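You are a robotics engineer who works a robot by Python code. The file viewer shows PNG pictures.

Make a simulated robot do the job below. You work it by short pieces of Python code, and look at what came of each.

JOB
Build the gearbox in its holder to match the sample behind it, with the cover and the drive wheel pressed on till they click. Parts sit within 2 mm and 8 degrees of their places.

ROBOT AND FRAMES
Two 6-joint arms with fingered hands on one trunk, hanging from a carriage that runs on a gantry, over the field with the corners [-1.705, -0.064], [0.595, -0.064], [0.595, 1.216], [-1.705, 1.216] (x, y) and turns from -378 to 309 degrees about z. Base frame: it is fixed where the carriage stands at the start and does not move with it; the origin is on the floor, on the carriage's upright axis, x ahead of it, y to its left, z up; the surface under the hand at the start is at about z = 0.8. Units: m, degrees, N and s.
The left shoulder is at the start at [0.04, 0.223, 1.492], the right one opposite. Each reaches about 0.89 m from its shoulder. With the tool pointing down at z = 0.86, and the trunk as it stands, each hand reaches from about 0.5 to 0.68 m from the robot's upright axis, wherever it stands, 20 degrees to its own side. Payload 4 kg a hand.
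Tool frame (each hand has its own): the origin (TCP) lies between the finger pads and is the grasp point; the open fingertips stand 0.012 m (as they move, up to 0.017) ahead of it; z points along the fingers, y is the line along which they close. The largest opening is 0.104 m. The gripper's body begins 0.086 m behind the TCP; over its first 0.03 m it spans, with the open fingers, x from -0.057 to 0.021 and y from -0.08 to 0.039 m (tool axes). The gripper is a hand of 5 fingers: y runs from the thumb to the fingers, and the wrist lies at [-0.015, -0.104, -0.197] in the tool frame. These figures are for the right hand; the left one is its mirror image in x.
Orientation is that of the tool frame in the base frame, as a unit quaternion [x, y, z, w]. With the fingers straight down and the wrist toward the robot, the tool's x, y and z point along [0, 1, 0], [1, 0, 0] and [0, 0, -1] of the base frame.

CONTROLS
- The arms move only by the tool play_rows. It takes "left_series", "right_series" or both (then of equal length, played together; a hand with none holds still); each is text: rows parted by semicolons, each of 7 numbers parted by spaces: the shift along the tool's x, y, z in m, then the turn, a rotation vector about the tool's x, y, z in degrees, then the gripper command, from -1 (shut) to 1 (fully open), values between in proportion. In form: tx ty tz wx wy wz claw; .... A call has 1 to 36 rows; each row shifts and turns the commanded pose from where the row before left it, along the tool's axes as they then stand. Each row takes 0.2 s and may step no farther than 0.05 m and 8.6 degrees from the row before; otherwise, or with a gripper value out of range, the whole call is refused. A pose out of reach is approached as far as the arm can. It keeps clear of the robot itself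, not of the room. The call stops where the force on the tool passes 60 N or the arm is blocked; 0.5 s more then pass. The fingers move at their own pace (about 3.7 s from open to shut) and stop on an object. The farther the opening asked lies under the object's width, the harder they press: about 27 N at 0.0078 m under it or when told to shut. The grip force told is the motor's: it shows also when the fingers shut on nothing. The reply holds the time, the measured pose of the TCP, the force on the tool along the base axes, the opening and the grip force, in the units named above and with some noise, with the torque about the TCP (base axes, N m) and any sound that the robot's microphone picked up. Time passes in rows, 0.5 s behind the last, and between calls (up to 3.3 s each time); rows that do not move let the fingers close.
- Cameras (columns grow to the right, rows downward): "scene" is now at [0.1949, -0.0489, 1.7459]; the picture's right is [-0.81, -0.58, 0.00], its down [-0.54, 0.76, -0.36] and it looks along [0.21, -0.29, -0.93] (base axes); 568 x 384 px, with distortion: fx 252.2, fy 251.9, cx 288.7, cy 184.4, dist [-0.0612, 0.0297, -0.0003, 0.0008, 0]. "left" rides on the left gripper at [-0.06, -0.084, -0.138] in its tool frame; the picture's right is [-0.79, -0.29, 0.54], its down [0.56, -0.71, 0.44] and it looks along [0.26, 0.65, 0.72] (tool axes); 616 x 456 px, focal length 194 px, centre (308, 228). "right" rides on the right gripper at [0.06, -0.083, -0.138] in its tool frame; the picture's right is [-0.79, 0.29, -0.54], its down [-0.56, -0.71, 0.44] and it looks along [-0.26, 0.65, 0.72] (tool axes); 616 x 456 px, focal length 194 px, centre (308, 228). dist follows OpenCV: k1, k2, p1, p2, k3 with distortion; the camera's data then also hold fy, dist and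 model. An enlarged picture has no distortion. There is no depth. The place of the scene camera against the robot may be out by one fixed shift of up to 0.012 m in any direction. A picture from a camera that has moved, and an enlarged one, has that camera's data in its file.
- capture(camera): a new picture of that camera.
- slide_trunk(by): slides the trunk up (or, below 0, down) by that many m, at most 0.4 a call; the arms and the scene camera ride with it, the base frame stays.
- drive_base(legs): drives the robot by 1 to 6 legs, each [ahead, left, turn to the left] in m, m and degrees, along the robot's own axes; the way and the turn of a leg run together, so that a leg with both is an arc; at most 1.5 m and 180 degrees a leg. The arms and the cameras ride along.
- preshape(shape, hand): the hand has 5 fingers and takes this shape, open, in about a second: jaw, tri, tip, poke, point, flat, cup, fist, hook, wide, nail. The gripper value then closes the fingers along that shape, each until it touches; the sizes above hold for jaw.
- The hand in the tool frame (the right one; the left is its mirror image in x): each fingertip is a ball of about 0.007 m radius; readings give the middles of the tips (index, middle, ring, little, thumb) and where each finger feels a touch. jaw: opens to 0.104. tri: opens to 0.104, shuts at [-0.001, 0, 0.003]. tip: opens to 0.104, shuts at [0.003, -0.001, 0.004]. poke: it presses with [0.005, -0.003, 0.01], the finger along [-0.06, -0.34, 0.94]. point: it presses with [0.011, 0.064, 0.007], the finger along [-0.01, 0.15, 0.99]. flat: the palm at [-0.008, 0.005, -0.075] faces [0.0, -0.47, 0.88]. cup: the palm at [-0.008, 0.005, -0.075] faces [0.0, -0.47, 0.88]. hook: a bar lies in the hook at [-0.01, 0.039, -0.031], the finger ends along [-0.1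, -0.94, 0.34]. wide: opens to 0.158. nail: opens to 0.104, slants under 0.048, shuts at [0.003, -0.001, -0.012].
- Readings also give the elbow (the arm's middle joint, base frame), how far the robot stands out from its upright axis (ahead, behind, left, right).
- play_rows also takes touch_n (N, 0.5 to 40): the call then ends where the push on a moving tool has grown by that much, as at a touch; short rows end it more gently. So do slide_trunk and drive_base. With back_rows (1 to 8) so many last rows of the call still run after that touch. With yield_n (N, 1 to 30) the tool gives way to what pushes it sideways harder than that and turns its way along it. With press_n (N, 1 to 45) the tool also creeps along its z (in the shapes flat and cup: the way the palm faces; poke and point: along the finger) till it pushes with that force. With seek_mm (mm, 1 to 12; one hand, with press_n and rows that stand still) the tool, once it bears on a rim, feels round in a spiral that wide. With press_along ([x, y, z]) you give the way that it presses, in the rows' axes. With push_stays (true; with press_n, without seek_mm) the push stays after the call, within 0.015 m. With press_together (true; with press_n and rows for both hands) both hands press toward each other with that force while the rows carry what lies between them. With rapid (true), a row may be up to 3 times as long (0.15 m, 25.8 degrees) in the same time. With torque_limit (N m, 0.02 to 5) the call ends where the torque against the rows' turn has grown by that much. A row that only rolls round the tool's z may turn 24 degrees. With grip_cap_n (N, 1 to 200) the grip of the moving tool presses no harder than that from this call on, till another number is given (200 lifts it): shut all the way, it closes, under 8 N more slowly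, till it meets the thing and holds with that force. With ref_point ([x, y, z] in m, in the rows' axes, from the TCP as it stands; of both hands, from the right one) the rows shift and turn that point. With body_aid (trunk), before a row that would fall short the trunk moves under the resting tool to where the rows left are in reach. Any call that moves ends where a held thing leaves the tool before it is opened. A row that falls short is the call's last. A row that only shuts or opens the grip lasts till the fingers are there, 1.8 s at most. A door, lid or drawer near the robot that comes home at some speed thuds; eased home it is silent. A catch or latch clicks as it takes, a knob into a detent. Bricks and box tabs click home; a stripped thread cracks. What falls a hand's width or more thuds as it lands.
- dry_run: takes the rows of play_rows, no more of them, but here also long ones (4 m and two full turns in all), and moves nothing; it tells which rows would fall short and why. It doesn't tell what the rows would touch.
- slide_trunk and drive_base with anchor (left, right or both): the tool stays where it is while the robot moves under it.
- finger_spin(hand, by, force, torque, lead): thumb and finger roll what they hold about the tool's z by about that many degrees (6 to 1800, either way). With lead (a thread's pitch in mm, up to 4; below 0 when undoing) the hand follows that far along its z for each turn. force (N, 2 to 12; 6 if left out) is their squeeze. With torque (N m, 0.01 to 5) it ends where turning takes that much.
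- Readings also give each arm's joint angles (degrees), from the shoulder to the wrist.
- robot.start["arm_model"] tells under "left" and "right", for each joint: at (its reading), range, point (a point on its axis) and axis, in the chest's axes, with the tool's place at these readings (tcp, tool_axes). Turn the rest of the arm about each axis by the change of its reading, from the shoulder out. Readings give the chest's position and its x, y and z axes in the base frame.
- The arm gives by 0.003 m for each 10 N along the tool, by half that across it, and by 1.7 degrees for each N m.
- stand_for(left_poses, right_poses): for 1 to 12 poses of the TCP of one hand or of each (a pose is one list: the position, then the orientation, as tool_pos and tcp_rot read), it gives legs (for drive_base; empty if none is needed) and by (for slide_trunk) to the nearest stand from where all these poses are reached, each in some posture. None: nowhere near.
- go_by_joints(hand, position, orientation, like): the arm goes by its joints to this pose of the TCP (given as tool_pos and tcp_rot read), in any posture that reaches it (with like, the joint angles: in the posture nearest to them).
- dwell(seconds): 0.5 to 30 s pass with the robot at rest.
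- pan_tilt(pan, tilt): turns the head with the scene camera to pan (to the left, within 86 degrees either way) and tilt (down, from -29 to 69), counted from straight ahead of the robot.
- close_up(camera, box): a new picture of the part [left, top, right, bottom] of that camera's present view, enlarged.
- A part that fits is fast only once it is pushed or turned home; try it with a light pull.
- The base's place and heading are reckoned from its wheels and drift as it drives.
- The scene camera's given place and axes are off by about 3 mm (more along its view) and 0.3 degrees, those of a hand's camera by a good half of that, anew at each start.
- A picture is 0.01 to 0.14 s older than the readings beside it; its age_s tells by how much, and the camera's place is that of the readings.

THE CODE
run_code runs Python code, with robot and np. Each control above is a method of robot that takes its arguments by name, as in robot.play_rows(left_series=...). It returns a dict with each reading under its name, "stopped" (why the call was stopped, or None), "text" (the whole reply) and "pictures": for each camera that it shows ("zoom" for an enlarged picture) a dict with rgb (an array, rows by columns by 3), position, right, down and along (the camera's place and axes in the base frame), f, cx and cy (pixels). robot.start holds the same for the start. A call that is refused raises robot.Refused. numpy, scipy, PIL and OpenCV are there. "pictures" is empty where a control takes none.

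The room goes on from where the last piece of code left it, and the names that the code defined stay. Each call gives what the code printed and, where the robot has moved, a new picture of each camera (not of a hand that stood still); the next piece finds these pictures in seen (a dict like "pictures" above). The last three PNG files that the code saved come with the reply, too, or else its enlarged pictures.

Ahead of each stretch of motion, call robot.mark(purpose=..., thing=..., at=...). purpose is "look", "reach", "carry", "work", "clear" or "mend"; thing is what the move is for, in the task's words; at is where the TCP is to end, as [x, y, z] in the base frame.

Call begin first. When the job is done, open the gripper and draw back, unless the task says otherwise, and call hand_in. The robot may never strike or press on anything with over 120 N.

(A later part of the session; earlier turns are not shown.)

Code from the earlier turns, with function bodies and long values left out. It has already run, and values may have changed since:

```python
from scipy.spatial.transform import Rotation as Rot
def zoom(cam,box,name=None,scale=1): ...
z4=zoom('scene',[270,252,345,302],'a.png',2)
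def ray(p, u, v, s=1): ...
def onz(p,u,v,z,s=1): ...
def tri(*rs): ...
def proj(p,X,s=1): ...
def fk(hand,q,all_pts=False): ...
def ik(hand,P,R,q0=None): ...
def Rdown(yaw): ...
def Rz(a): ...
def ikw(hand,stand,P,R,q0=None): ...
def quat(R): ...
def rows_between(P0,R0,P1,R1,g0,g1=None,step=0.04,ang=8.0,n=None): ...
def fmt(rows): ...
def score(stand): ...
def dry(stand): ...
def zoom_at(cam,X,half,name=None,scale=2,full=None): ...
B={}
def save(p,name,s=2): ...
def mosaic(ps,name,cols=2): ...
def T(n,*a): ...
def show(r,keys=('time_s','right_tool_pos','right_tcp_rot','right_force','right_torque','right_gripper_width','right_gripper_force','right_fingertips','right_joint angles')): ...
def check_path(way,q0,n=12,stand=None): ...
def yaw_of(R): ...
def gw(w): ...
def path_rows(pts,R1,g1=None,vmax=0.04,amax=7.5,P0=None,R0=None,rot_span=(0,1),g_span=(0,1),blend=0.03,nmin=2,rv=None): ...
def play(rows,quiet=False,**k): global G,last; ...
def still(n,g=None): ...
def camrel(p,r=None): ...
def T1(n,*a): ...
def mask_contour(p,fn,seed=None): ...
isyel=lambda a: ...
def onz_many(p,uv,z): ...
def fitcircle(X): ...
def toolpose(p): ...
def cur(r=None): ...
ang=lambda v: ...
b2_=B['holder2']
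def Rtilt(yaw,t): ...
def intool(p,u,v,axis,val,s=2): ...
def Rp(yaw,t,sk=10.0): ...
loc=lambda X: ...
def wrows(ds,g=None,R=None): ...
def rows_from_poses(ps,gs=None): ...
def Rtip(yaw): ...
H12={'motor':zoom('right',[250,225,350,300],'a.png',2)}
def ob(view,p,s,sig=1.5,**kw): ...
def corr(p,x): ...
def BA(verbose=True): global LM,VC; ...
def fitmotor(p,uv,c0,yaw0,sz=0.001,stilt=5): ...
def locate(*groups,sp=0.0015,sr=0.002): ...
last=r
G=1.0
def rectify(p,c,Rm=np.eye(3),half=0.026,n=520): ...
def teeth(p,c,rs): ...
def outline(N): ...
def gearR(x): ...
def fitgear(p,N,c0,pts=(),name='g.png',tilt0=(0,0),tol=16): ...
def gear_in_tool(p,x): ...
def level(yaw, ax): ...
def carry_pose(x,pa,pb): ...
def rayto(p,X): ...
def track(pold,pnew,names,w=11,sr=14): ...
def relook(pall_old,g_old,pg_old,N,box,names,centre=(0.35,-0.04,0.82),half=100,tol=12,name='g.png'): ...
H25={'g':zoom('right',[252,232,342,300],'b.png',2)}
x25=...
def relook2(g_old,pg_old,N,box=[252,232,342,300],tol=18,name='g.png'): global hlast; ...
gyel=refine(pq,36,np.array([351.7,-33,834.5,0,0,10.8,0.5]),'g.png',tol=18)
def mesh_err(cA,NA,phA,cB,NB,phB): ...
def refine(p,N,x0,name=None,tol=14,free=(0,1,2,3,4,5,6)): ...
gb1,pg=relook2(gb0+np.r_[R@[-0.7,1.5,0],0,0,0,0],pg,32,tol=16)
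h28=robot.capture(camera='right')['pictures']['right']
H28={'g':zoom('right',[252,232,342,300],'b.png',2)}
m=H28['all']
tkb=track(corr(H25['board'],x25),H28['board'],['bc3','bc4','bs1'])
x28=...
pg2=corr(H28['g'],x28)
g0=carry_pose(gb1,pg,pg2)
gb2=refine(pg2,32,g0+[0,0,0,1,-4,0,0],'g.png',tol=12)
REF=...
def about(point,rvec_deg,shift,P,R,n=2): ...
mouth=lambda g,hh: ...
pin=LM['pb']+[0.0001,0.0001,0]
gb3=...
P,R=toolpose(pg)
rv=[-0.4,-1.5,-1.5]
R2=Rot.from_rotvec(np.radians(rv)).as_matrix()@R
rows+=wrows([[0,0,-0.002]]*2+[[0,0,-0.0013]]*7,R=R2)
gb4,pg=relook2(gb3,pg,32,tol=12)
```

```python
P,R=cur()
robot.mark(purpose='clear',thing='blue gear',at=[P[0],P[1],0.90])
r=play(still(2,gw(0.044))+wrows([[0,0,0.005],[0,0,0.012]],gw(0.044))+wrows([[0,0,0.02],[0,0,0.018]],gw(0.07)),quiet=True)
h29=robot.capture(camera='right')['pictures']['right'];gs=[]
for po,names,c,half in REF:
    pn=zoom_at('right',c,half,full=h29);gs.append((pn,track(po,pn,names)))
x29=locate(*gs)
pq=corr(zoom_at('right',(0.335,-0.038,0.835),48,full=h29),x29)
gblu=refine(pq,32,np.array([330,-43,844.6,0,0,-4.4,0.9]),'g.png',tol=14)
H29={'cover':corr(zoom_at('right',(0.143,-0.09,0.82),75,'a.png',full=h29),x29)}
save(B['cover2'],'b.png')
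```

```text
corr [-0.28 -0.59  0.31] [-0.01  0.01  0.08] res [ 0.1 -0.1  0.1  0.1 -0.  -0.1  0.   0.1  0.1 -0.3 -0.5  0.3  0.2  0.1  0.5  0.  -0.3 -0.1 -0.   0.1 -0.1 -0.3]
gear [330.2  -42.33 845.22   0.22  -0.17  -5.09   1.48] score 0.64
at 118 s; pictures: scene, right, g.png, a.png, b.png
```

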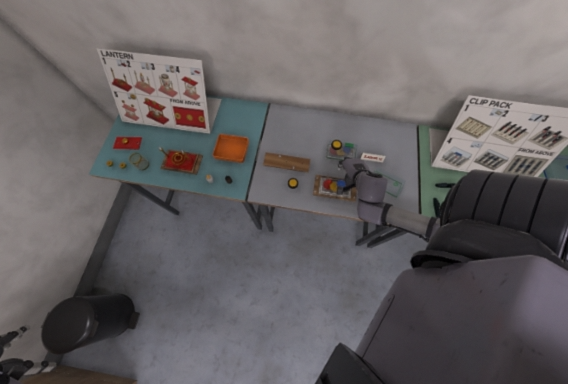

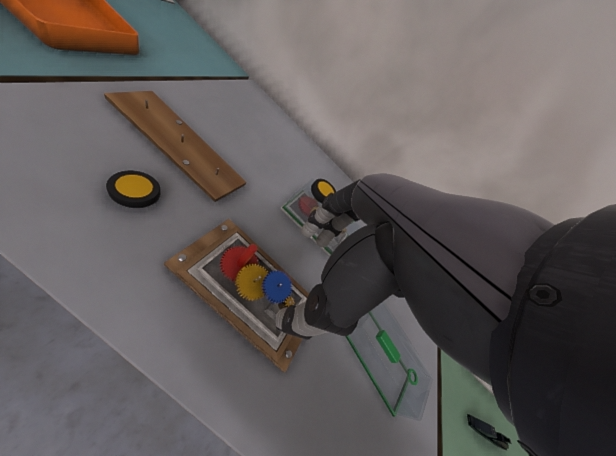

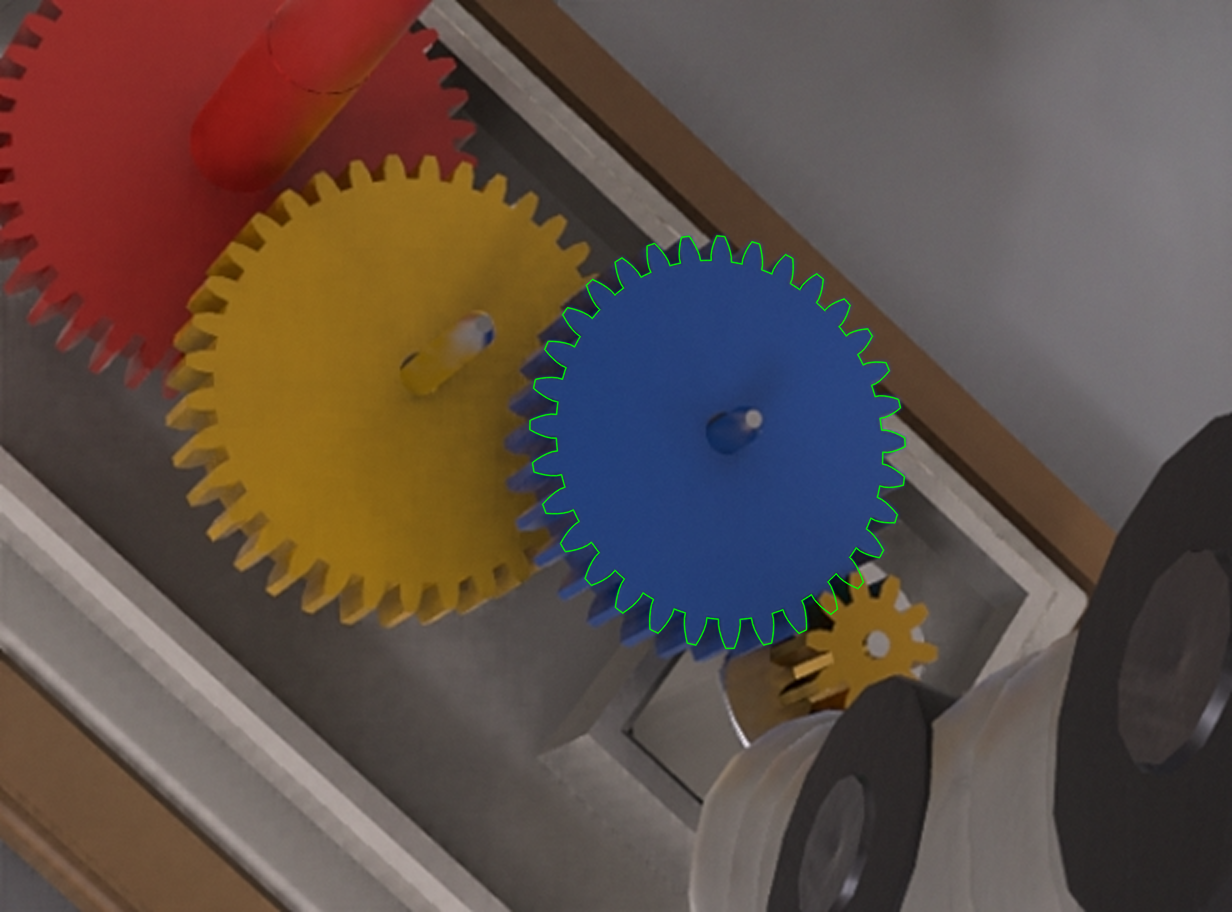

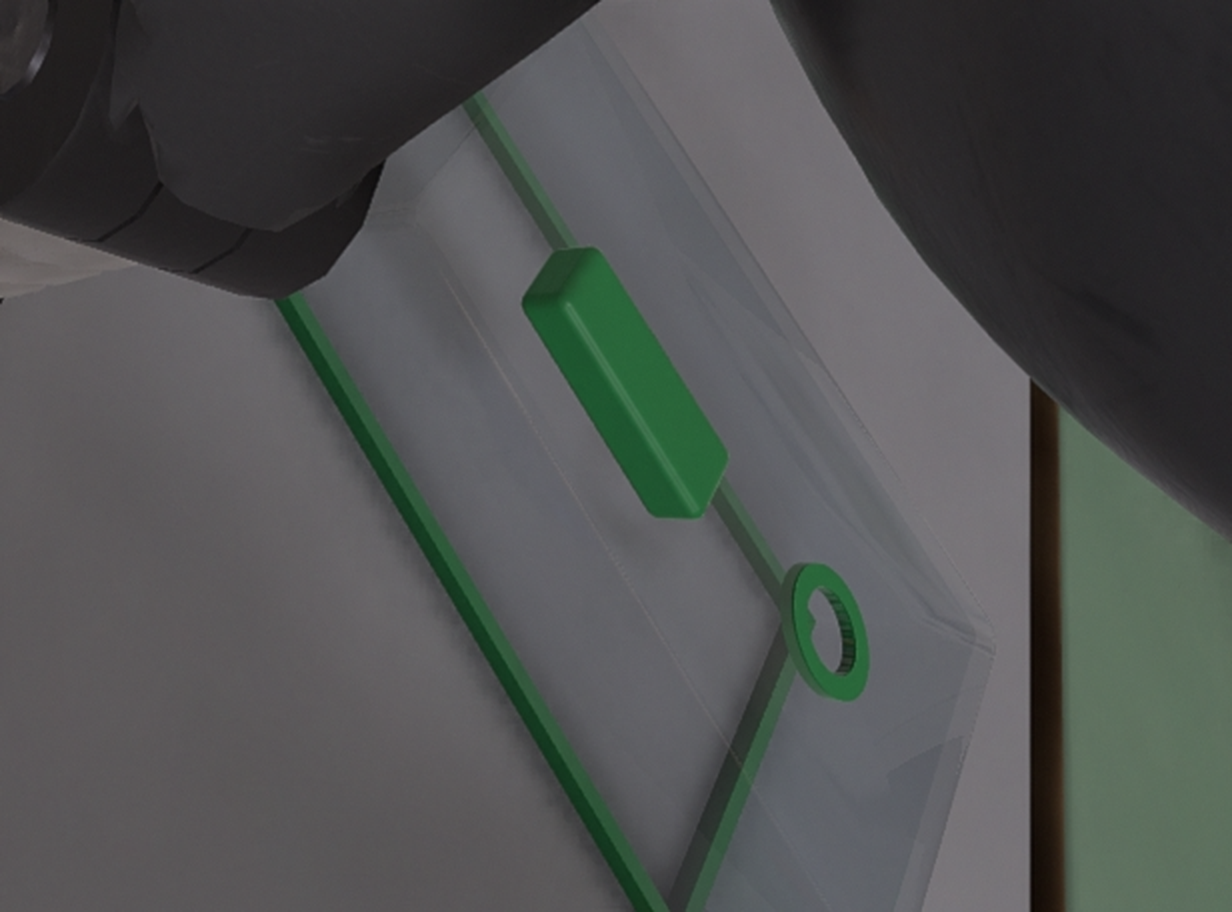

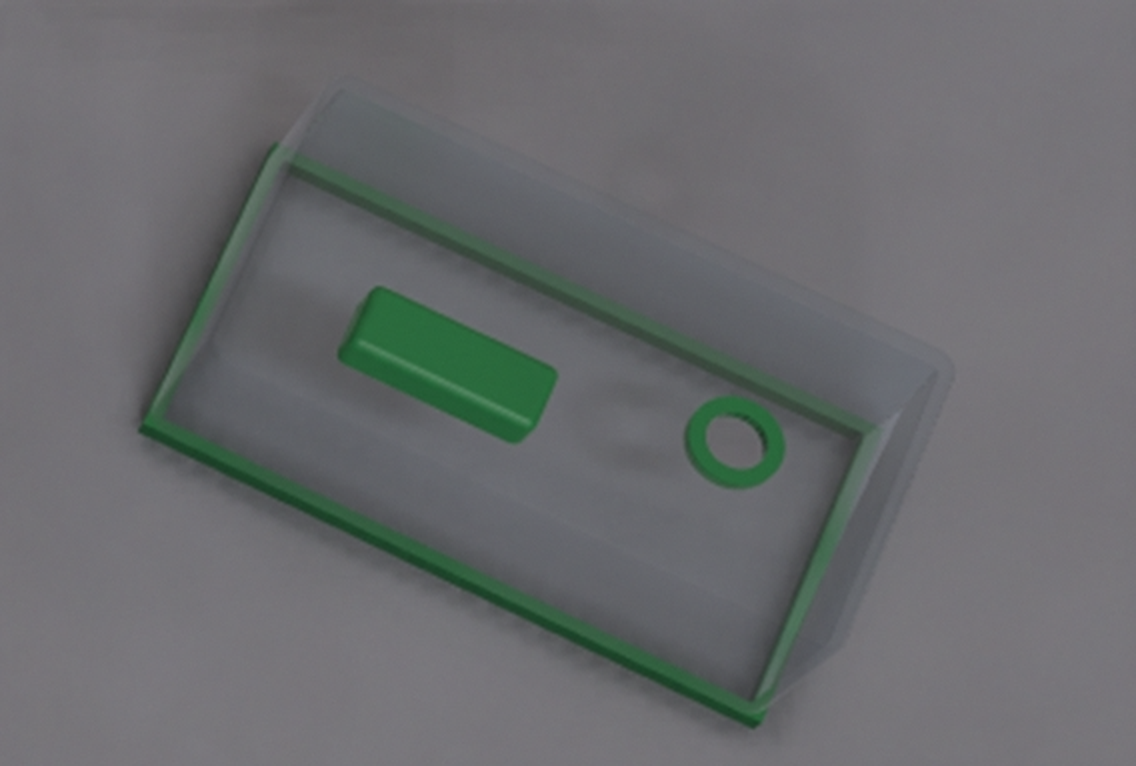

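```python
hc=corr(H28['cover'],x28);s0c=corr(z4,VC['S0'])
tk=track(corr(b2_,VC['S4']),B['holder3'],['sc1','sc2','sc3','sc4','plPM','plPP','plMP','plMM','kPM','kMP'],w=7,sr=6);xs5=locate((B['holder3'],tk),sp=0.003,sr=0.001)
s1c=corr(B['cover2'],xs5)
ring=T('ring',(hc,800,543),(s1c,737,440),(s0c,654,534),(H29['cover'],831,630))
cMMb=T('cMMb',(hc,303,208),(s1c,138,432));cPMb=T('cPMb',(hc,655,806),(s1c,757,729));cMPt=T('cMPt',(hc,457,39),(s1c,274,142),(s0c,533,105))
cMMt=T('cMMt',(hc,318,204),(s0c,306,272));cPMt=T('cPMt',(hc,673,812),(s0c,620,734));cPPt=T('cPPt',(s1c,880,427),(s0c,848,549))
print('on table',[onz(hc,u,v,0.8021,2) for u,v in[(303,208),(443,41),(655,806)]])
print(np.linalg.norm(cPMt-cMMt),np.linalg.norm(cMPt-cMMt),ang(cPMt-cMMt),ang(cMPt-cMMt))
Cc=(cMMt+cPMt+cMPt+cPPt)/4;yc=ang(cPMt-cMMt+cPPt-cMPt);print(Cc,yc,'ring in cover',Rz(-yc)@(ring-Cc))
print('block',Rz(-yc)@(T('b',(hc,604,221),(s1c,379,286),(s0c,445,286))-Cc),Rz(-yc)@(T('b',(hc,699,445),(s1c,528,428),(s0c,492,454))-Cc))
Hc=np.mean([LM[k] for k in('rPM','rPP','rMP','rMM')],0);print('housing centre',Hc,ang(LM['rPM']+LM['rPP']-LM['rMM']-LM['rMP']),LM['pr']-Hc)
cs_=corr(H12['sample'],VC['h12']);print('sample flange',onz(cs_,168,540,0.8063,2),onz(cs_,905,874,0.8063,2),tri(ray(cs_,181,513,2),(onz(cs_,168,540,0.8063,2),np.array([0,0,1.]))))
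q0=last['right_joint angles']
print('A');check_path([((0.33,-0.043,0.90),-76),((0.145,-0.09,0.90),71),((0.145,-0.09,0.835),71),((0.145,-0.09,0.91),71),((0.346,-0.038,0.915),-90)],q0,6)
print('B');check_path([((0.33,-0.043,0.90),-76),((0.145,-0.09,0.835),-109),((0.145,-0.09,0.91),-109),((0.346,-0.038,0.915),90),((0.346,-0.038,0.845),90)],q0,6)
```

```text
corr [0.18 0.35 0.34] [-0.   -0.   -0.01] res [ 0.3 -0.2  0.1  0.2  0.1  0.2 -0.  -0.2  0.1 -0.   0.2 -0.1 -0.2 -0.2 -0.2  0.3]
ring [ 0.1201 -0.0781  0.844 ] [0.5935 0.6364 0.3854 0.5124]
cMMb [ 0.2165 -0.0782  0.8062] [0.5733 0.5733]
cPMb [ 0.0997 -0.0399  0.8029] [0.8114 0.8114]
cMPt [ 0.1934 -0.142   0.807 ] [0.5623 0.8423 0.6367]
cMMt [ 0.2155 -0.0796  0.8093] [0.4852 0.4852]
cPMt [ 0.0999 -0.04    0.8073] [0.4907 0.4907]
cPPt [ 0.078  -0.1028  0.804 ] [0.1953 0.1953]
on table [array([ 0.2138, -0.0813,  0.8021]), array([ 0.1928, -0.1436,  0.8021]), array([ 0.0984, -0.0411,  0.8021])]
0.12222927214697797 0.06621986410523681 161.10255695790056 -109.53405254911317
[ 0.1467 -0.0911  0.8069] 161.15870217155086 ring in cover [ 0.0294 -0.0037  0.0371]
b [ 0.1874 -0.0935  0.852 ] [0.4415 0.3399 0.1661]
b [ 0.1595 -0.0705  0.8525] [0.9468 1.0737 0.7169]
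block [-0.0393 -0.0109  0.0451] [-0.0055 -0.0236  0.0456]
housing centre [ 0.3463 -0.0383  0.8193] 0.06685172104884698 [ 0.03   -0.0029  0.0297]
sample flange [ 0.3976 -0.1652  0.8063] [ 0.2753 -0.1656  0.8063] (array([ 0.3974, -0.1652,  0.8119]), [np.float64(0.0001918329952166038), np.float64(0.00019183299521669827)])
A
[ 0.2992 -0.0508  0.9   ] -52 [-47.  34.   0. 100. -18. -27.  70.] 0.0 19
[ 0.2683 -0.0587  0.9   ] -27 [-53.  44.   0.  95.  -6.  -5.  51.] 0.0 13
[ 0.2375 -0.0665  0.9   ] -2 [-53.  50.   0.  79. -29.  22.  59.] 0.0 13
[ 0.2067 -0.0743  0.9   ] 22 [-47.  53.   0.  66. -40.  46.  49.] 0.0 19
[ 0.1758 -0.0822  0.9   ] 46 [-39.  54.   0.  53. -55.  65.  36.] 0.0 27
[ 0.145 -0.09   0.9  ] 71 [-31.  55.   0.  45. -72.  78.  19.] 0.0 35
[ 0.145  -0.09    0.8892] 71 [-28.  53.   0.  41. -75.  79.  18.] 0.0 36
[ 0.145  -0.09    0.8783] 71 [-25.  51.   0.  38. -78.  80.  16.] 0.0 35
[ 0.145  -0.09    0.8675] 71 [-21.  50.   0.  33. -80.  81.  14.] 0.0 31
[ 0.145  -0.09    0.8567] 71 [-18.  48.   0.  29. -83.  81.  11.] 0.0 27
[ 0.145  -0.09    0.8458] 71 [-14.  47.   0.  23. -86.  82.   8.] 0.0 21
[ 0.145 -0.09   0.835] 71 [ -8.  46.   0.  15. -90.  82.   4.] 0.0 13
[ 0.145  -0.09    0.8475] 71 [-14.  47.   0.  24. -86.  82.   9.] 0.0 22
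[ 0.145 -0.09   0.86 ] 71 [-19.  49.   0.  30. -82.  81.  12.] 0.0 28
[ 0.145  -0.09    0.8725] 71 [-23.  50.   0.  35. -79.  81.  15.] 0.0 33
[ 0.145 -0.09   0.885] 71 [-27.  52.   0.  40. -76.  80.  17.] 0.0 35
[ 0.145  -0.09    0.8975] 71 [-31.  54.   0.  44. -73.  79.  19.] 0.0 35
[ 0.145 -0.09   0.91 ] 71 [-34.  56.   0.  48. -70.  77.  20.] 0.0 32
[ 0.1785 -0.0813  0.9108] 44 [-43.  56.   0.  57. -51.  62.  38.] 0.0 23
[ 0.212  -0.0727  0.9117] 17 [-52.  55.   0.  72. -33.  39.  50.] 0.0 14
[ 0.2455 -0.064   0.9125] -10 [-57.  52.   0.  88. -17.  12.  55.] 0.0 9
[ 0.279  -0.0553  0.9133] -36 [-54.  44.   0.  97. -25. -12.  78.] 0.0 12
[ 0.3125 -0.0467  0.9142] -63 [-45.  30.   0. 105. -19. -39.  76.] 0.0 21
[ 0.346 -0.038  0.915] -90 [-33.  16.   0. 105. -25. -63.  84.] 0.0 33
B
[ 0.2992 -0.0508  0.8892] -82 [-40.  24.   0. 100. -23. -48.  87.] 0.0 26
[ 0.2683 -0.0587  0.8783] -87 [-42.  25.   0.  97. -24. -48.  95.] 0.0 24
[ 0.2375 -0.0665  0.8675] -92 [-43.  27.   0.  94. -24. -47. 103.] 0.0 23
[ 0.2067 -0.0743  0.8567] -98 [-44.  28.   0.  90. -24. -47. 109.] 0.0 22
[ 0.1758 -0.0822  0.8458] -104 [-44.  29.   0.  86. -23. -46. 115.] 0.0 22
[ 0.145 -0.09   0.835] -109 [-44.  30.   0.  81. -21. -44. 120.] 0.0 22
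[ 0.145  -0.09    0.8475] -109 [-46.  31.   0.  85. -20. -46. 121.] 0.0 20
[ 0.145 -0.09   0.86 ] -109 [-48.  33.   0.  88. -19. -48. 121.] 0.0 18
[ 0.145  -0.09    0.8725] -109 [-51.  35.   0.  91. -18. -50. 122.] 0.0 15
[ 0.145 -0.09   0.885] -109 [-53.  37.   0.  94. -17. -51. 124.] 0.0 13
[ 0.145  -0.09    0.8975] -109 [-55.  39.   0.  97. -15. -53. 125.] 0.0 11
[ 0.145 -0.09   0.91 ] -109 [-58.  42.   0. 100. -14. -54. 128.] 0.0 8
[ 0.1785 -0.0813  0.9108] -76 [-62.  45.   0.  95. -36. -31. 123.] 0.0 4
[ 0.212  -0.0727  0.9117] -43 [-63.  60.   0.  85. -94. -13. 168.] 0.0 3
[ 0.2455 -0.064   0.9125] -10 [ -63.   69.    0.   90. -118.   -8.  172.] 33.5 0
[ 0.279  -0.0553  0.9133] 24 [ -66.   82.    0.   97. -136.   -9.  172.] 67.9 0
[ 0.3125 -0.0467  0.9142] 57 [ -66.   91.    0.  103. -158.  -10.  172.] 101.5 0
[ 0.346 -0.038  0.915] 90 [ -66.  110.    0.  108. -164.  -10.  172.] 137.7 0
[ 0.346  -0.038   0.9033] 90 [ -66.  109.    0.  108. -164.  -10.  172.] 145.1 0
[ 0.346  -0.038   0.8917] 90 [ -66.  107.    0.  108. -164.   -9.  171.] 152.8 0
[ 0.346 -0.038  0.88 ] 90 [ -66.  106.    0.  108. -164.   -8.  169.] 160.8 0
[ 0.346  -0.038   0.8683] 90 [ -66.  104.    0.  108. -164.   -8.  168.] 169.0 0
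[ 0.346  -0.038   0.8567] 90 [ -66.  102.    0.  108. -164.   -7.  166.] 177.4 0
[ 0.346 -0.038  0.845] 90 [ -66.  100.    0.  107. -164.   -7.  164.] 185.9 0
at 118 s; pictures: none, as the robot has not moved
```

```python
def pathscore(st,verbose=False):
    way=[((0.346,-0.038,0.845),-90),((0.346,-0.038,0.915),-90),((0.146,-0.0916,0.90),71),((0.146,-0.0916,0.834),71)]
    q=np.array([-20,10,0,90,-20,-55,60.]);m6=99;mg_=99;q2=99;mj=0
    for k,((Pa,ya),(Pb,yb)) in enumerate(zip(way[:-1],way[1:])):
        for s in np.linspace(0,1,9 if k==1 else 2):
            qn,e,mg=ikw('right',st,np.array(Pa)*(1-s)+np.array(Pb)*s,Rdown(ya*(1-s)+yb*s),q)
            if e>1:return None
            q=qn;m6=min(m6,-q[5]);mg_=min(mg_,mg,q[3]-15);q2=min(q2,q[1])
            if verbose:print(q.round(0))
    w=ikw('right',st,(0.517,-0.027,0.815),Rdown(-30))
    w2=ikw('right',st,(0.517,-0.027,0.89),Rdown(-30))
    return round(min(m6,mg_+5)),round(m6),round(mg_),round(q2),round(min(w[0][1],w2[0][1])),round(w[1])
res=[]
for h in(-45,-52,-60,-68):
  for x in(0.317,0.37,0.42,0.47):
    for y in(0.464,0.50,0.54):
      for z in(1.492,1.42):
        s=pathscore((x,y,h,z))
        if s:res.append((s,x,y,h,z))
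for r_ in sorted(res)[::-1][:30]:print(r_)
```

```text
((20, 34, 15, -2, -6, 0), 0.317, 0.464, -45, 1.42)
((19, 40, 14, -1, -5, 0), 0.317, 0.464, -45, 1.492)
((17, 23, 12, 10, 4, 0), 0.37, 0.5, -45, 1.42)
((15, 39, 10, 3, -2, 0), 0.317, 0.5, -45, 1.42)
((14, 28, 9, 7, -1, 0), 0.42, 0.464, -52, 1.42)
((13, 13, 15, 6, 0, 0), 0.37, 0.464, -45, 1.42)
((11, 43, 6, -1, -8, 0), 0.37, 0.464, -52, 1.42)
((8, 55, 3, -9, -14, 0), 0.317, 0.464, -52, 1.42)
((8, 45, 3, 3, -4, 0), 0.37, 0.5, -52, 1.42)
((6, 56, 1, -5, -9, 0), 0.317, 0.5, -52, 1.42)
at 118 s; pictures: none, as the robot has not moved
```

```python
for h in(-36,-38,-40,-42):print(h,pathscore((0.3166,0.4643,h,1.492)))
Pn,Rn=cur();c0=np.array([0.3166,0.4643,0]);dh=-13.5
for P_,y_ in[((0.346,-0.038,0.843),-90),((0.346,-0.038,0.915),-90),((0.376,-0.041,0.88),-90),((0.376,-0.041,0.88),-45),((0.517,-0.027,0.812),-45),((0.517,-0.027,0.89),-45)]:
    print(P_,y_,robot.dry_run(right_series=fmt(rows_between(Pn,Rn,c0+Rz(-dh)@(np.array(P_)-c0),Rdown(y_-dh),G,n=6)))['text'].split('right fingertips')[0].strip())
pathscore((0.3166,0.4643,-25.85+dh,1.492),True)
```

```text
-36 (22, 22, 25, 6, 2, 0)
-38 (27, 27, 24, 5, 1, 0)
-40 (27, 31, 22, 3, -1, 0)
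-42 (24, 35, 19, 2, -3, 0)
(0.346, -0.038, 0.843) -90 every row is in reach
(0.346, -0.038, 0.915) -90 every row is in reach
(0.376, -0.041, 0.88) -90 every row is in reach
(0.376, -0.041, 0.88) -45 every row is in reach
(0.517, -0.027, 0.812) -45 every row is in reach
(0.517, -0.027, 0.89) -45 every row is in reach
[-16.   4.   0.  83. -34. -48.  71.]
[-19.   4.   0. 100. -29. -60.  63.]
[-19.   4.   0. 100. -29. -60.  63.]
[-25.  14.   0. 104. -14. -49.  46.]
[-31.  25.   0. 105.   6. -38.  27.]
[-34.  37.   0. 104.  33. -30.  -1.]
[-35.  49.   0. 101.  69. -30. -39.]
[-30.  54.   0.  92.  95. -42. -74.]
[-23.  54.   0.  83.  98. -61. -97.]
[ -15.   51.    0.   75.   92.  -79. -115.]
[  -8.   48.    0.   69.   81.  -92. -132.]
[  -8.   48.    0.   69.   81.  -92. -132.]
[   8.   38.    0.   40.   66.  -91. -149.]
at 118 s; pictures: scene
```

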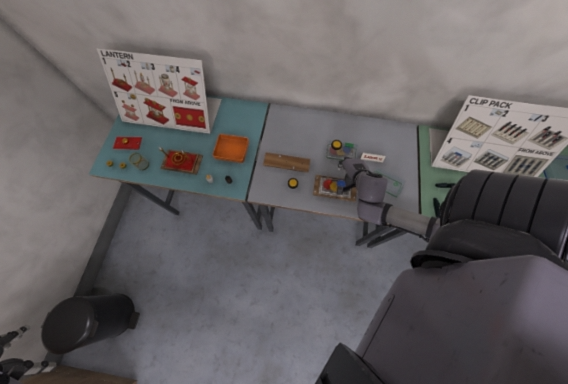

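```python
Cc=np.array([0.1463,-0.0916,0.8021]);yc=161.15
R1=Rdown(yc-90);tg=Cc+[0,0,0.072]+Rz(yc)@[-0.001,0,0]
robot.mark(purpose='reach',thing='cover',at=list(tg))
r=robot.drive_base(legs=[[0,0,-14]],anchor='right');last=r;show(r);print(r['robot x, y, heading'])
ST=(*r['chest position'][:2],r['robot x, y, heading'][2],r['chest position'][2])
P,R=cur();print(P,yaw_of(R))
rows=path_rows([(tg[0],tg[1],0.90),tg],R1,gw(0.088),vmax=0.03,amax=8.3,rot_span=(0,0.9),g_span=(0,0.3),blend=0.02)
d=robot.dry_run(right_series=fmt(rows))['text'];print(len(rows),d)
if d.startswith('every'):
    r=play(rows)
    h30=robot.capture(camera='right')['pictures']['right'];print(toolpose(h30)[0],tg)
    H30={'cover':zoom_at('right',Cc+[0,0,0.015],105,'a.png',full=h30)}
```

```text
time_s: 121.0
right_tool_pos: [0.3316, -0.0424, 0.8995]
right_tcp_rot: [0.992, 0.122, 0.018, 0.008]
right_force: [-0.3, 0.5, 0.1]
right_torque: [-0.03, -0.03, 0.03]
right_gripper_width: 0.0678
right_gripper_force: 0.1
right_fingertips: [[0.0086, 0.0409, 0.0043], [-0.0101, 0.0412, 0.0047], [-0.0262, -0.0079, -0.0565], [-0.0422, -0.01, -0.0615], [-0.0002, -0.0429, 0.0033]]
right_joint angles: [-23.2, 10.1, 0.0, 99.0, -19.8, -46.8, 53.4]
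chest position: [0.3167, 0.4643, 1.4923]
[0.314, 0.4652, -39.9]
[ 0.3313 -0.0412  0.8996] -76.10321661926356
27 every row is in reach
right fingertips at the last pose, as now bent (base frame): [[0.151, -0.052, 0.869], [0.169, -0.057, 0.869], [0.168, -0.109, 0.929], [0.183, -0.116, 0.935], [0.133, -0.134, 0.87]]
time_s: 126.9
right_tool_pos: [0.1472, -0.0932, 0.8735]
right_tcp_rot: [0.165, 0.986, 0.001, 0.0]
right_force: [0.4, 0.9, 0.0]
right_torque: [0.0, -0.04, 0.0]
right_gripper_width: 0.0861
right_gripper_force: 0.0
right_fingertips: [[0.0098, 0.0511, 0.0039], [-0.0101, 0.0494, 0.0033], [-0.0262, -0.0079, -0.0565], [-0.0422, -0.01, -0.0615], [0.0002, -0.0515, 0.0025]]
right_joint angles: [-1.2, 42.6, 0.0, 58.5, 73.6, -93.4, -138.2]
right joints allow a turn about the tool's z of: [90.0, -40.0]
chest position: [0.3167, 0.4643, 1.4923]
[ 0.1477 -0.0926  0.8735] [ 0.1472 -0.0919  0.8741]
at 127 s; pictures: scene, right, left, a.png
```

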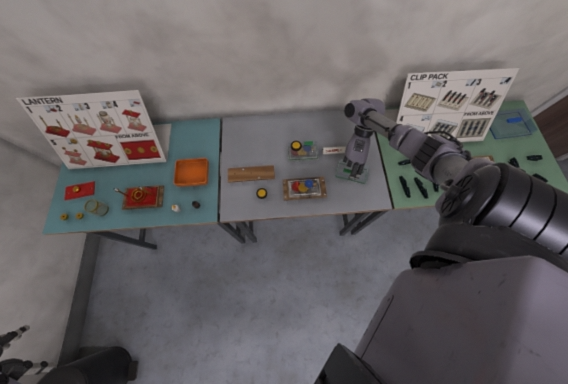

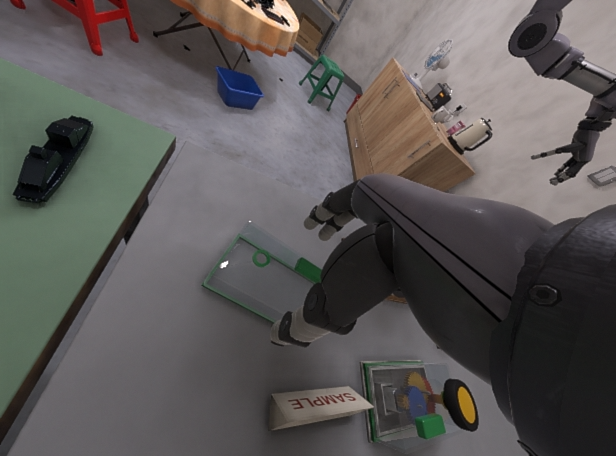

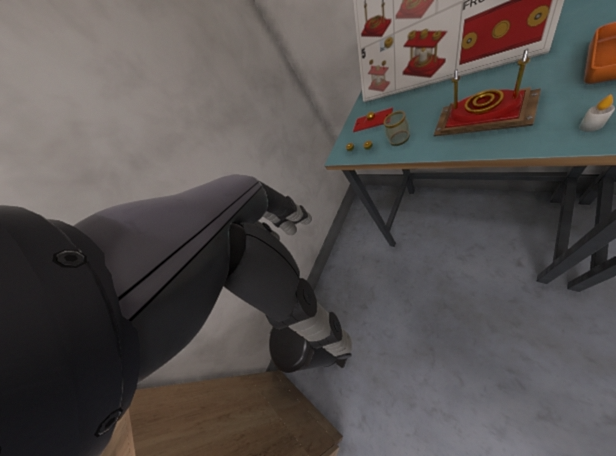

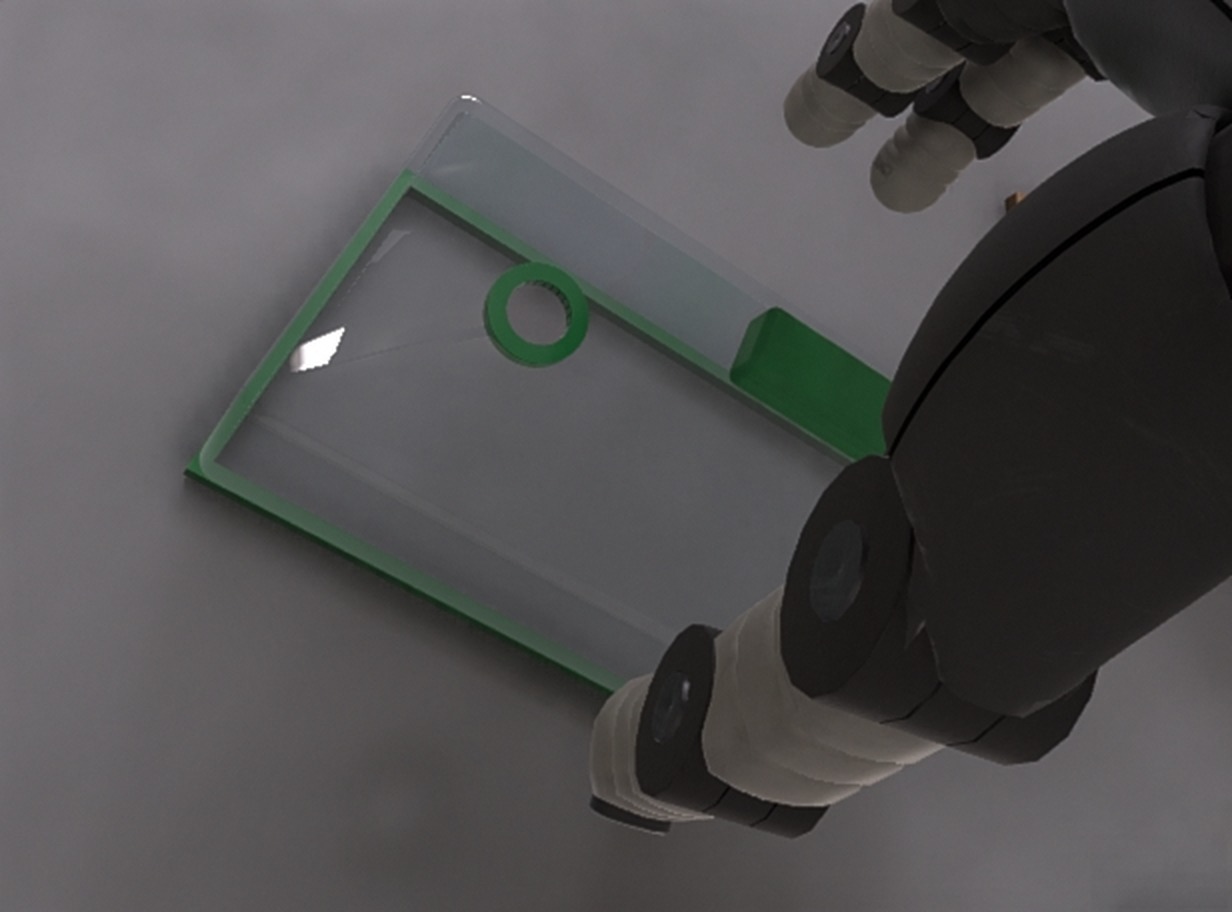

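```python
s30=seen['scene']
B['holder30']=zoom_at('scene',(0.345,-0.04,0.82),26,'b.png',full=s30)
B['sample30']=zoom_at('scene',(0.336,-0.2,0.825),24,full=s30)
B['wheel30']=zoom_at('scene',(0.50,-0.05,0.81),26,full=s30)
H30['sample']=zoom('right',[350,345,495,453])
m=H30['cover']
a=onz(m,183,475,0.8021,2);b=onz(m,406,168,0.8072,2);c_=onz(m,606,694,0.8021,2);rg=onz(m,538.5,312,0.844,2)
print(a,b,rg,np.linalg.norm((a-b)[:2]),ang(a-c_),ang(a-b)+270)
yc=(ang(a-c_)*2+ang(a-b)+270)/3
C1=(a+b)/2-Rz(yc)@[0.061,0,0];C2=rg-Rz(yc)@[0.030,-0.003,0];print(C1,C2,yc)
Cc=np.array([*((C1+C2)/2)[:2],0.8021])
R1=Rdown(yc-90);tg=Cc+[0,0,0.0315]+Rz(yc)@[-0.001,-0.001,0]
robot.mark(purpose='reach',thing='cover',at=list(tg))
r=play(path_rows([(tg[0],tg[1],0.858),tg],R1,gw(0.074),vmax=0.008,rot_span=(0,0.5)),touch_n=3)
h31=robot.capture(camera='right')['pictures']['right'];print(toolpose(h31)[0],tg)
CB=[190,185,370,318]
H31={'cover':zoom('right',CB,'a.png',2)}
```

```text
[ 0.0782 -0.1024  0.8021] [ 0.0999 -0.0405  0.8072] [ 0.1186 -0.0791  0.844 ] 0.06561780891124414 160.98835875311298 160.65138780412659
[ 0.1467 -0.0914  0.8047] [ 0.146  -0.0918  0.844 ] 160.87603510345085
time_s: 129.0
right_tool_pos: [0.1494, -0.0908, 0.8334]
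right_tcp_rot: [0.165, 0.986, -0.002, 0.001]
right_force: [-0.8, -0.3, 0.4]
right_torque: [-0.02, 0.02, -0.03]
right_gripper_width: 0.0737
right_gripper_force: 0.2
right_fingertips: [[0.0092, 0.044, 0.004], [-0.0097, 0.0441, 0.0034], [-0.0262, -0.0079, -0.0565], [-0.0422, -0.01, -0.0615], [-0.0004, -0.0445, 0.003]]
right_joint angles: [8.8, 37.0, 0.0, 40.0, 64.8, -90.4, -148.8]
right joints allow a turn about the tool's z of: [100.0, -30.0]
chest position: [0.3167, 0.4643, 1.4923]
[ 0.1473 -0.0906  0.8346] [ 0.1476 -0.091   0.8336]
at 129 s; pictures: scene, right, b.png, a.png
```

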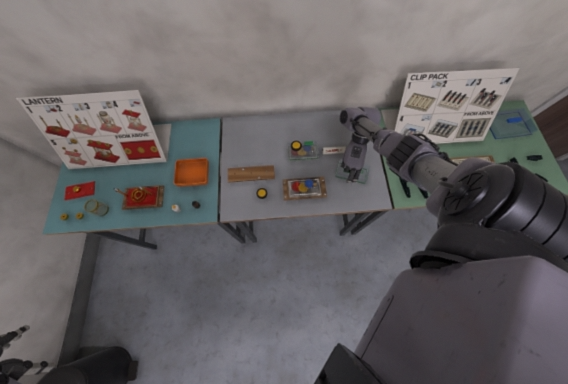

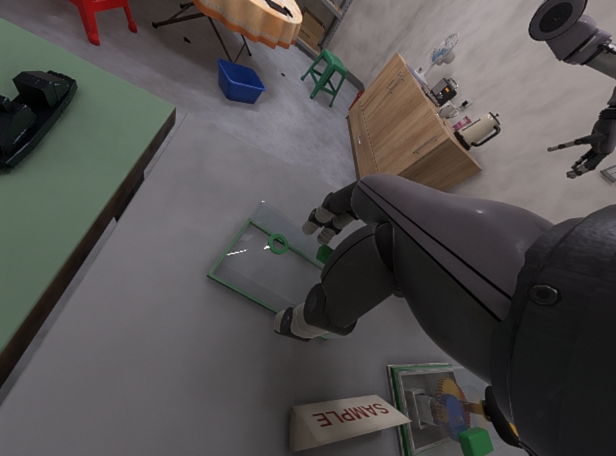

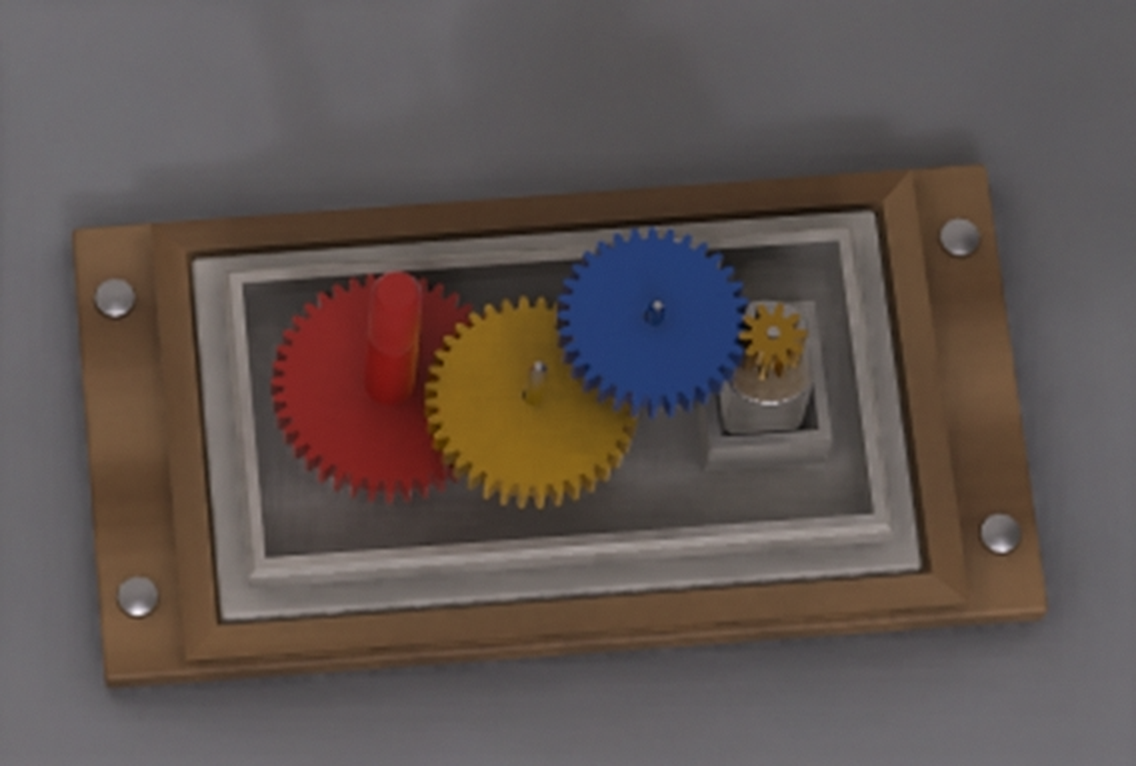

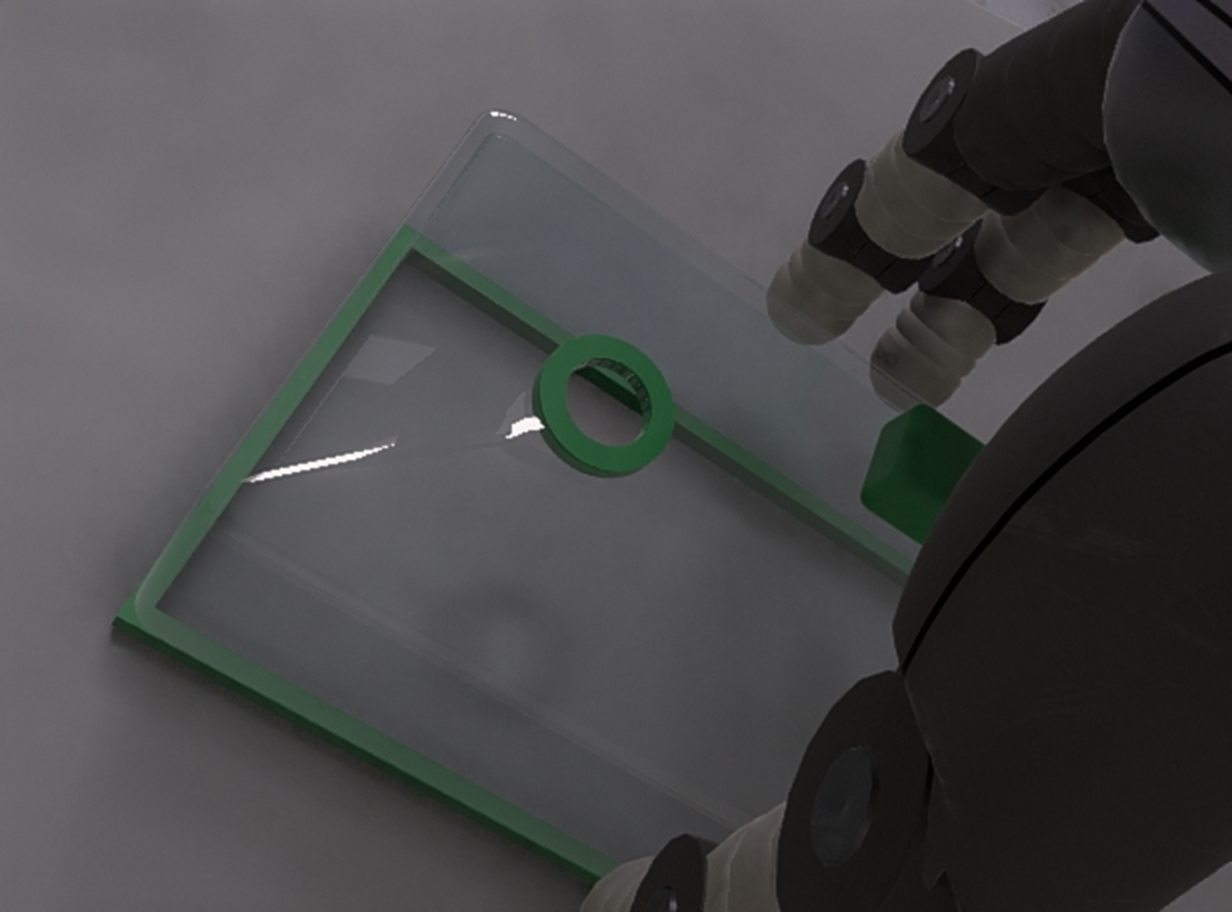

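```python
robot.mark(purpose='carry',thing='cover',at=list(tg+[0,0,0.006]))
r=play(still(4,-1)+wrows([[0,0,0.001],[0,0,0.002],[0,0,0.003]],-1),grip_cap_n=6)
H32={'cover':zoom('right',CB,'a.png',2)};print(cur()[0])
```

```text
time_s: 131.7
right_tool_pos: [0.1467, -0.0921, 0.8392]
right_tcp_rot: [0.165, 0.986, -0.002, 0.0]
right_force: [0.1, 0.6, -0.4]
right_torque: [-0.01, -0.05, -0.04]
right_gripper_width: 0.0617
right_gripper_force: 5.5
right_fingertips: [[0.0095, 0.0375, 0.0043], [-0.0103, 0.0382, 0.0036], [-0.0275, -0.0045, -0.0649], [-0.043, -0.0074, -0.0705], [0.0003, -0.0396, 0.0029]]
right_touch: [[0.008, 0.0315, 0.0042], [-0.0097, 0.0324, 0.0039], -, -, [0.001, -0.0339, 0.003]]
right_joint angles: [6.5, 38.0, 0.0, 44.2, 66.4, -91.1, -146.6]
right joints allow a turn about the tool's z of: [100.0, -30.0]
chest position: [0.3166, 0.4643, 1.4923]
[ 0.1461 -0.0913  0.8401]
at 132 s; pictures: scene, right, a.png
```

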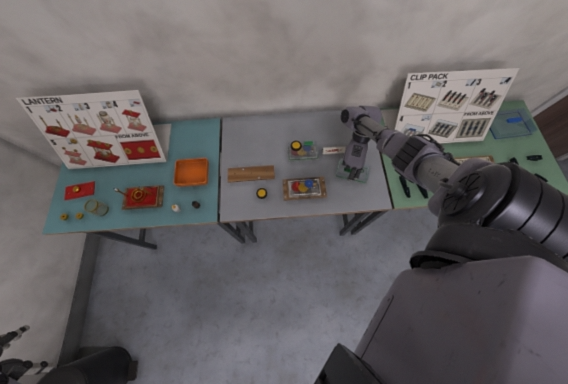

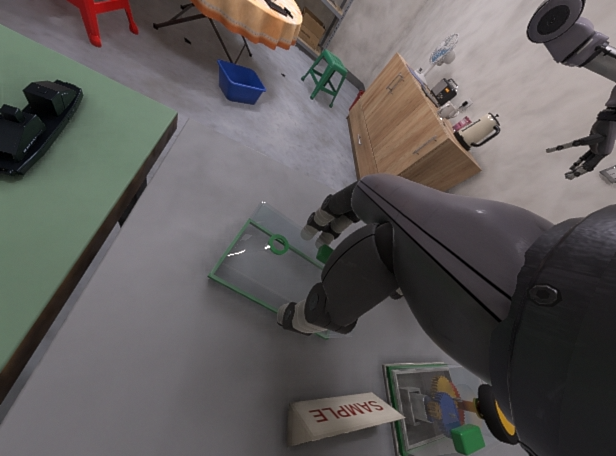

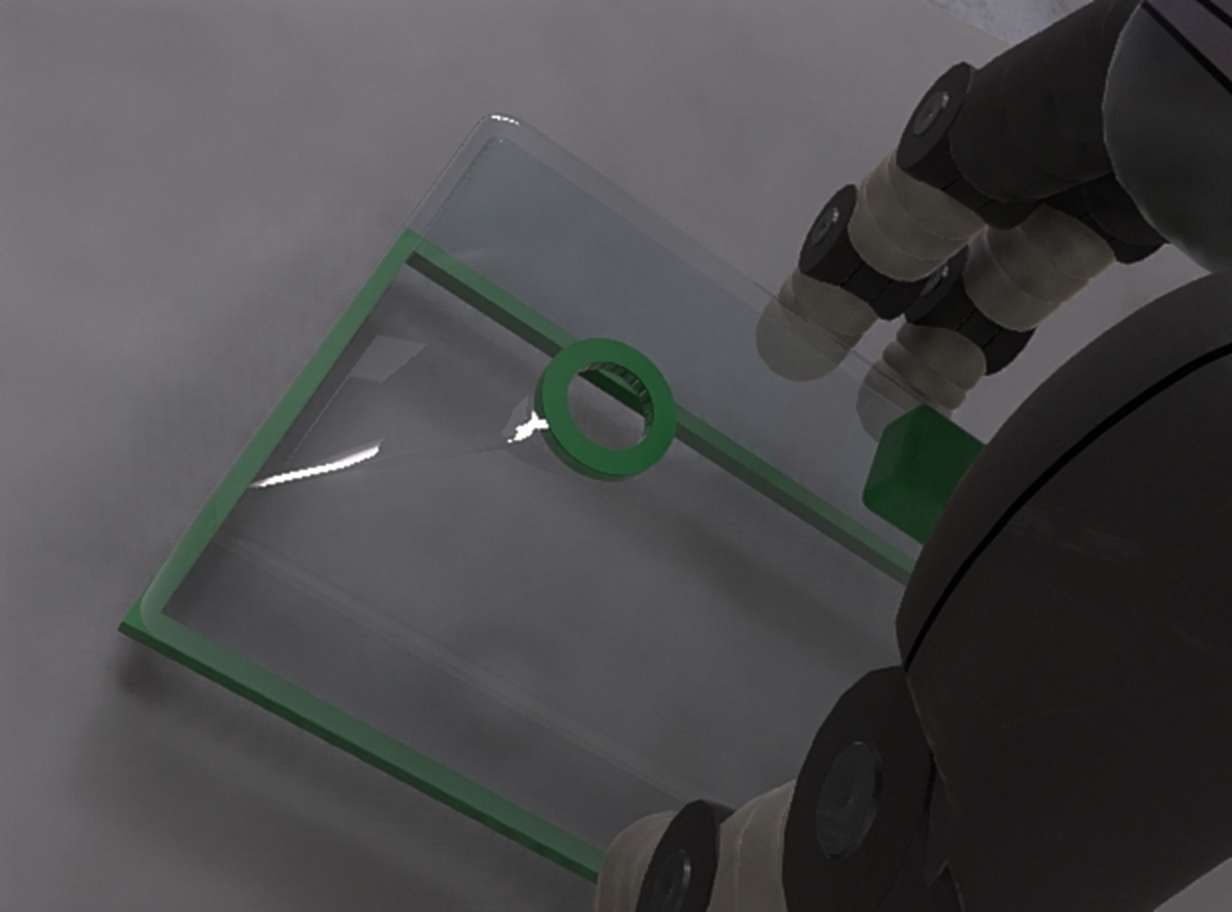

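```python
P,R=cur();R1=Rdown(-90);tg=np.array([Hc[0]-0.001,Hc[1]-0.001,0.871])
robot.mark(purpose='carry',thing='cover',at=list(tg))
rows=path_rows([(P[0],P[1],0.875),(0.24,-0.067,0.916),(tg[0],tg[1],0.918),tg],R1,vmax=0.02,amax=8.0,rot_span=(0.06,0.87),blend=0.02)
d=robot.dry_run(right_series=fmt(rows))['text'];print(len(rows),d[:200])
if d.startswith('every'):
    r=play(rows)
    h33=robot.capture(camera='right')['pictures']['right'];print(toolpose(h33)[0],tg)
    H33={'cover':zoom('right',CB,'a.png',2)}
    H33['all']=zoom_at('right',(0.36,-0.04,0.82),115,'b.png',full=h33)
    B['hand33']=zoom_at('scene',(0.345,-0.04,0.83),26,'c.png',full=s30)
```

```text
33 every row is in reach
right fingertips at the last pose, as now bent (base frame): [[0.355, -0.077, 0.867], [0.336, -0.078, 0.866], [0.318, -0.035, 0.936], [0.302, -0.033, 0.941], [0.345, 0.0, 0.868]]
time_s: 138.5
right_tool_pos: [0.3454, -0.0396, 0.8696]
right_tcp_rot: [1.0, 0.001, 0.002, -0.001]
right_force: [-0.3, 0.0, -0.7]
right_torque: [-0.01, 0.0, 0.01]
right_gripper_width: 0.0628
right_gripper_force: 5.8
right_fingertips: [[0.0095, 0.0375, 0.0043], [-0.0094, 0.037, 0.0047], [-0.0273, -0.0043, -0.0652], [-0.043, -0.0074, -0.0705], [0.0003, -0.0396, 0.0029]]
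right_touch: [[0.0093, 0.0319, 0.0043], [-0.0107, 0.0322, 0.0032], -, -, [0.0002, -0.0335, 0.0029]]
right_joint angles: [-16.9, 3.8, 0.0, 89.3, -31.8, -52.3, 67.3]
right joints allow a turn about the tool's z of: [120.0, -210.0]
chest position: [0.3167, 0.4643, 1.4923]
[ 0.3459 -0.0372  0.8708] [ 0.3453 -0.0393  0.871 ]
at 139 s; pictures: scene, right, a.png, b.png, c.png
```

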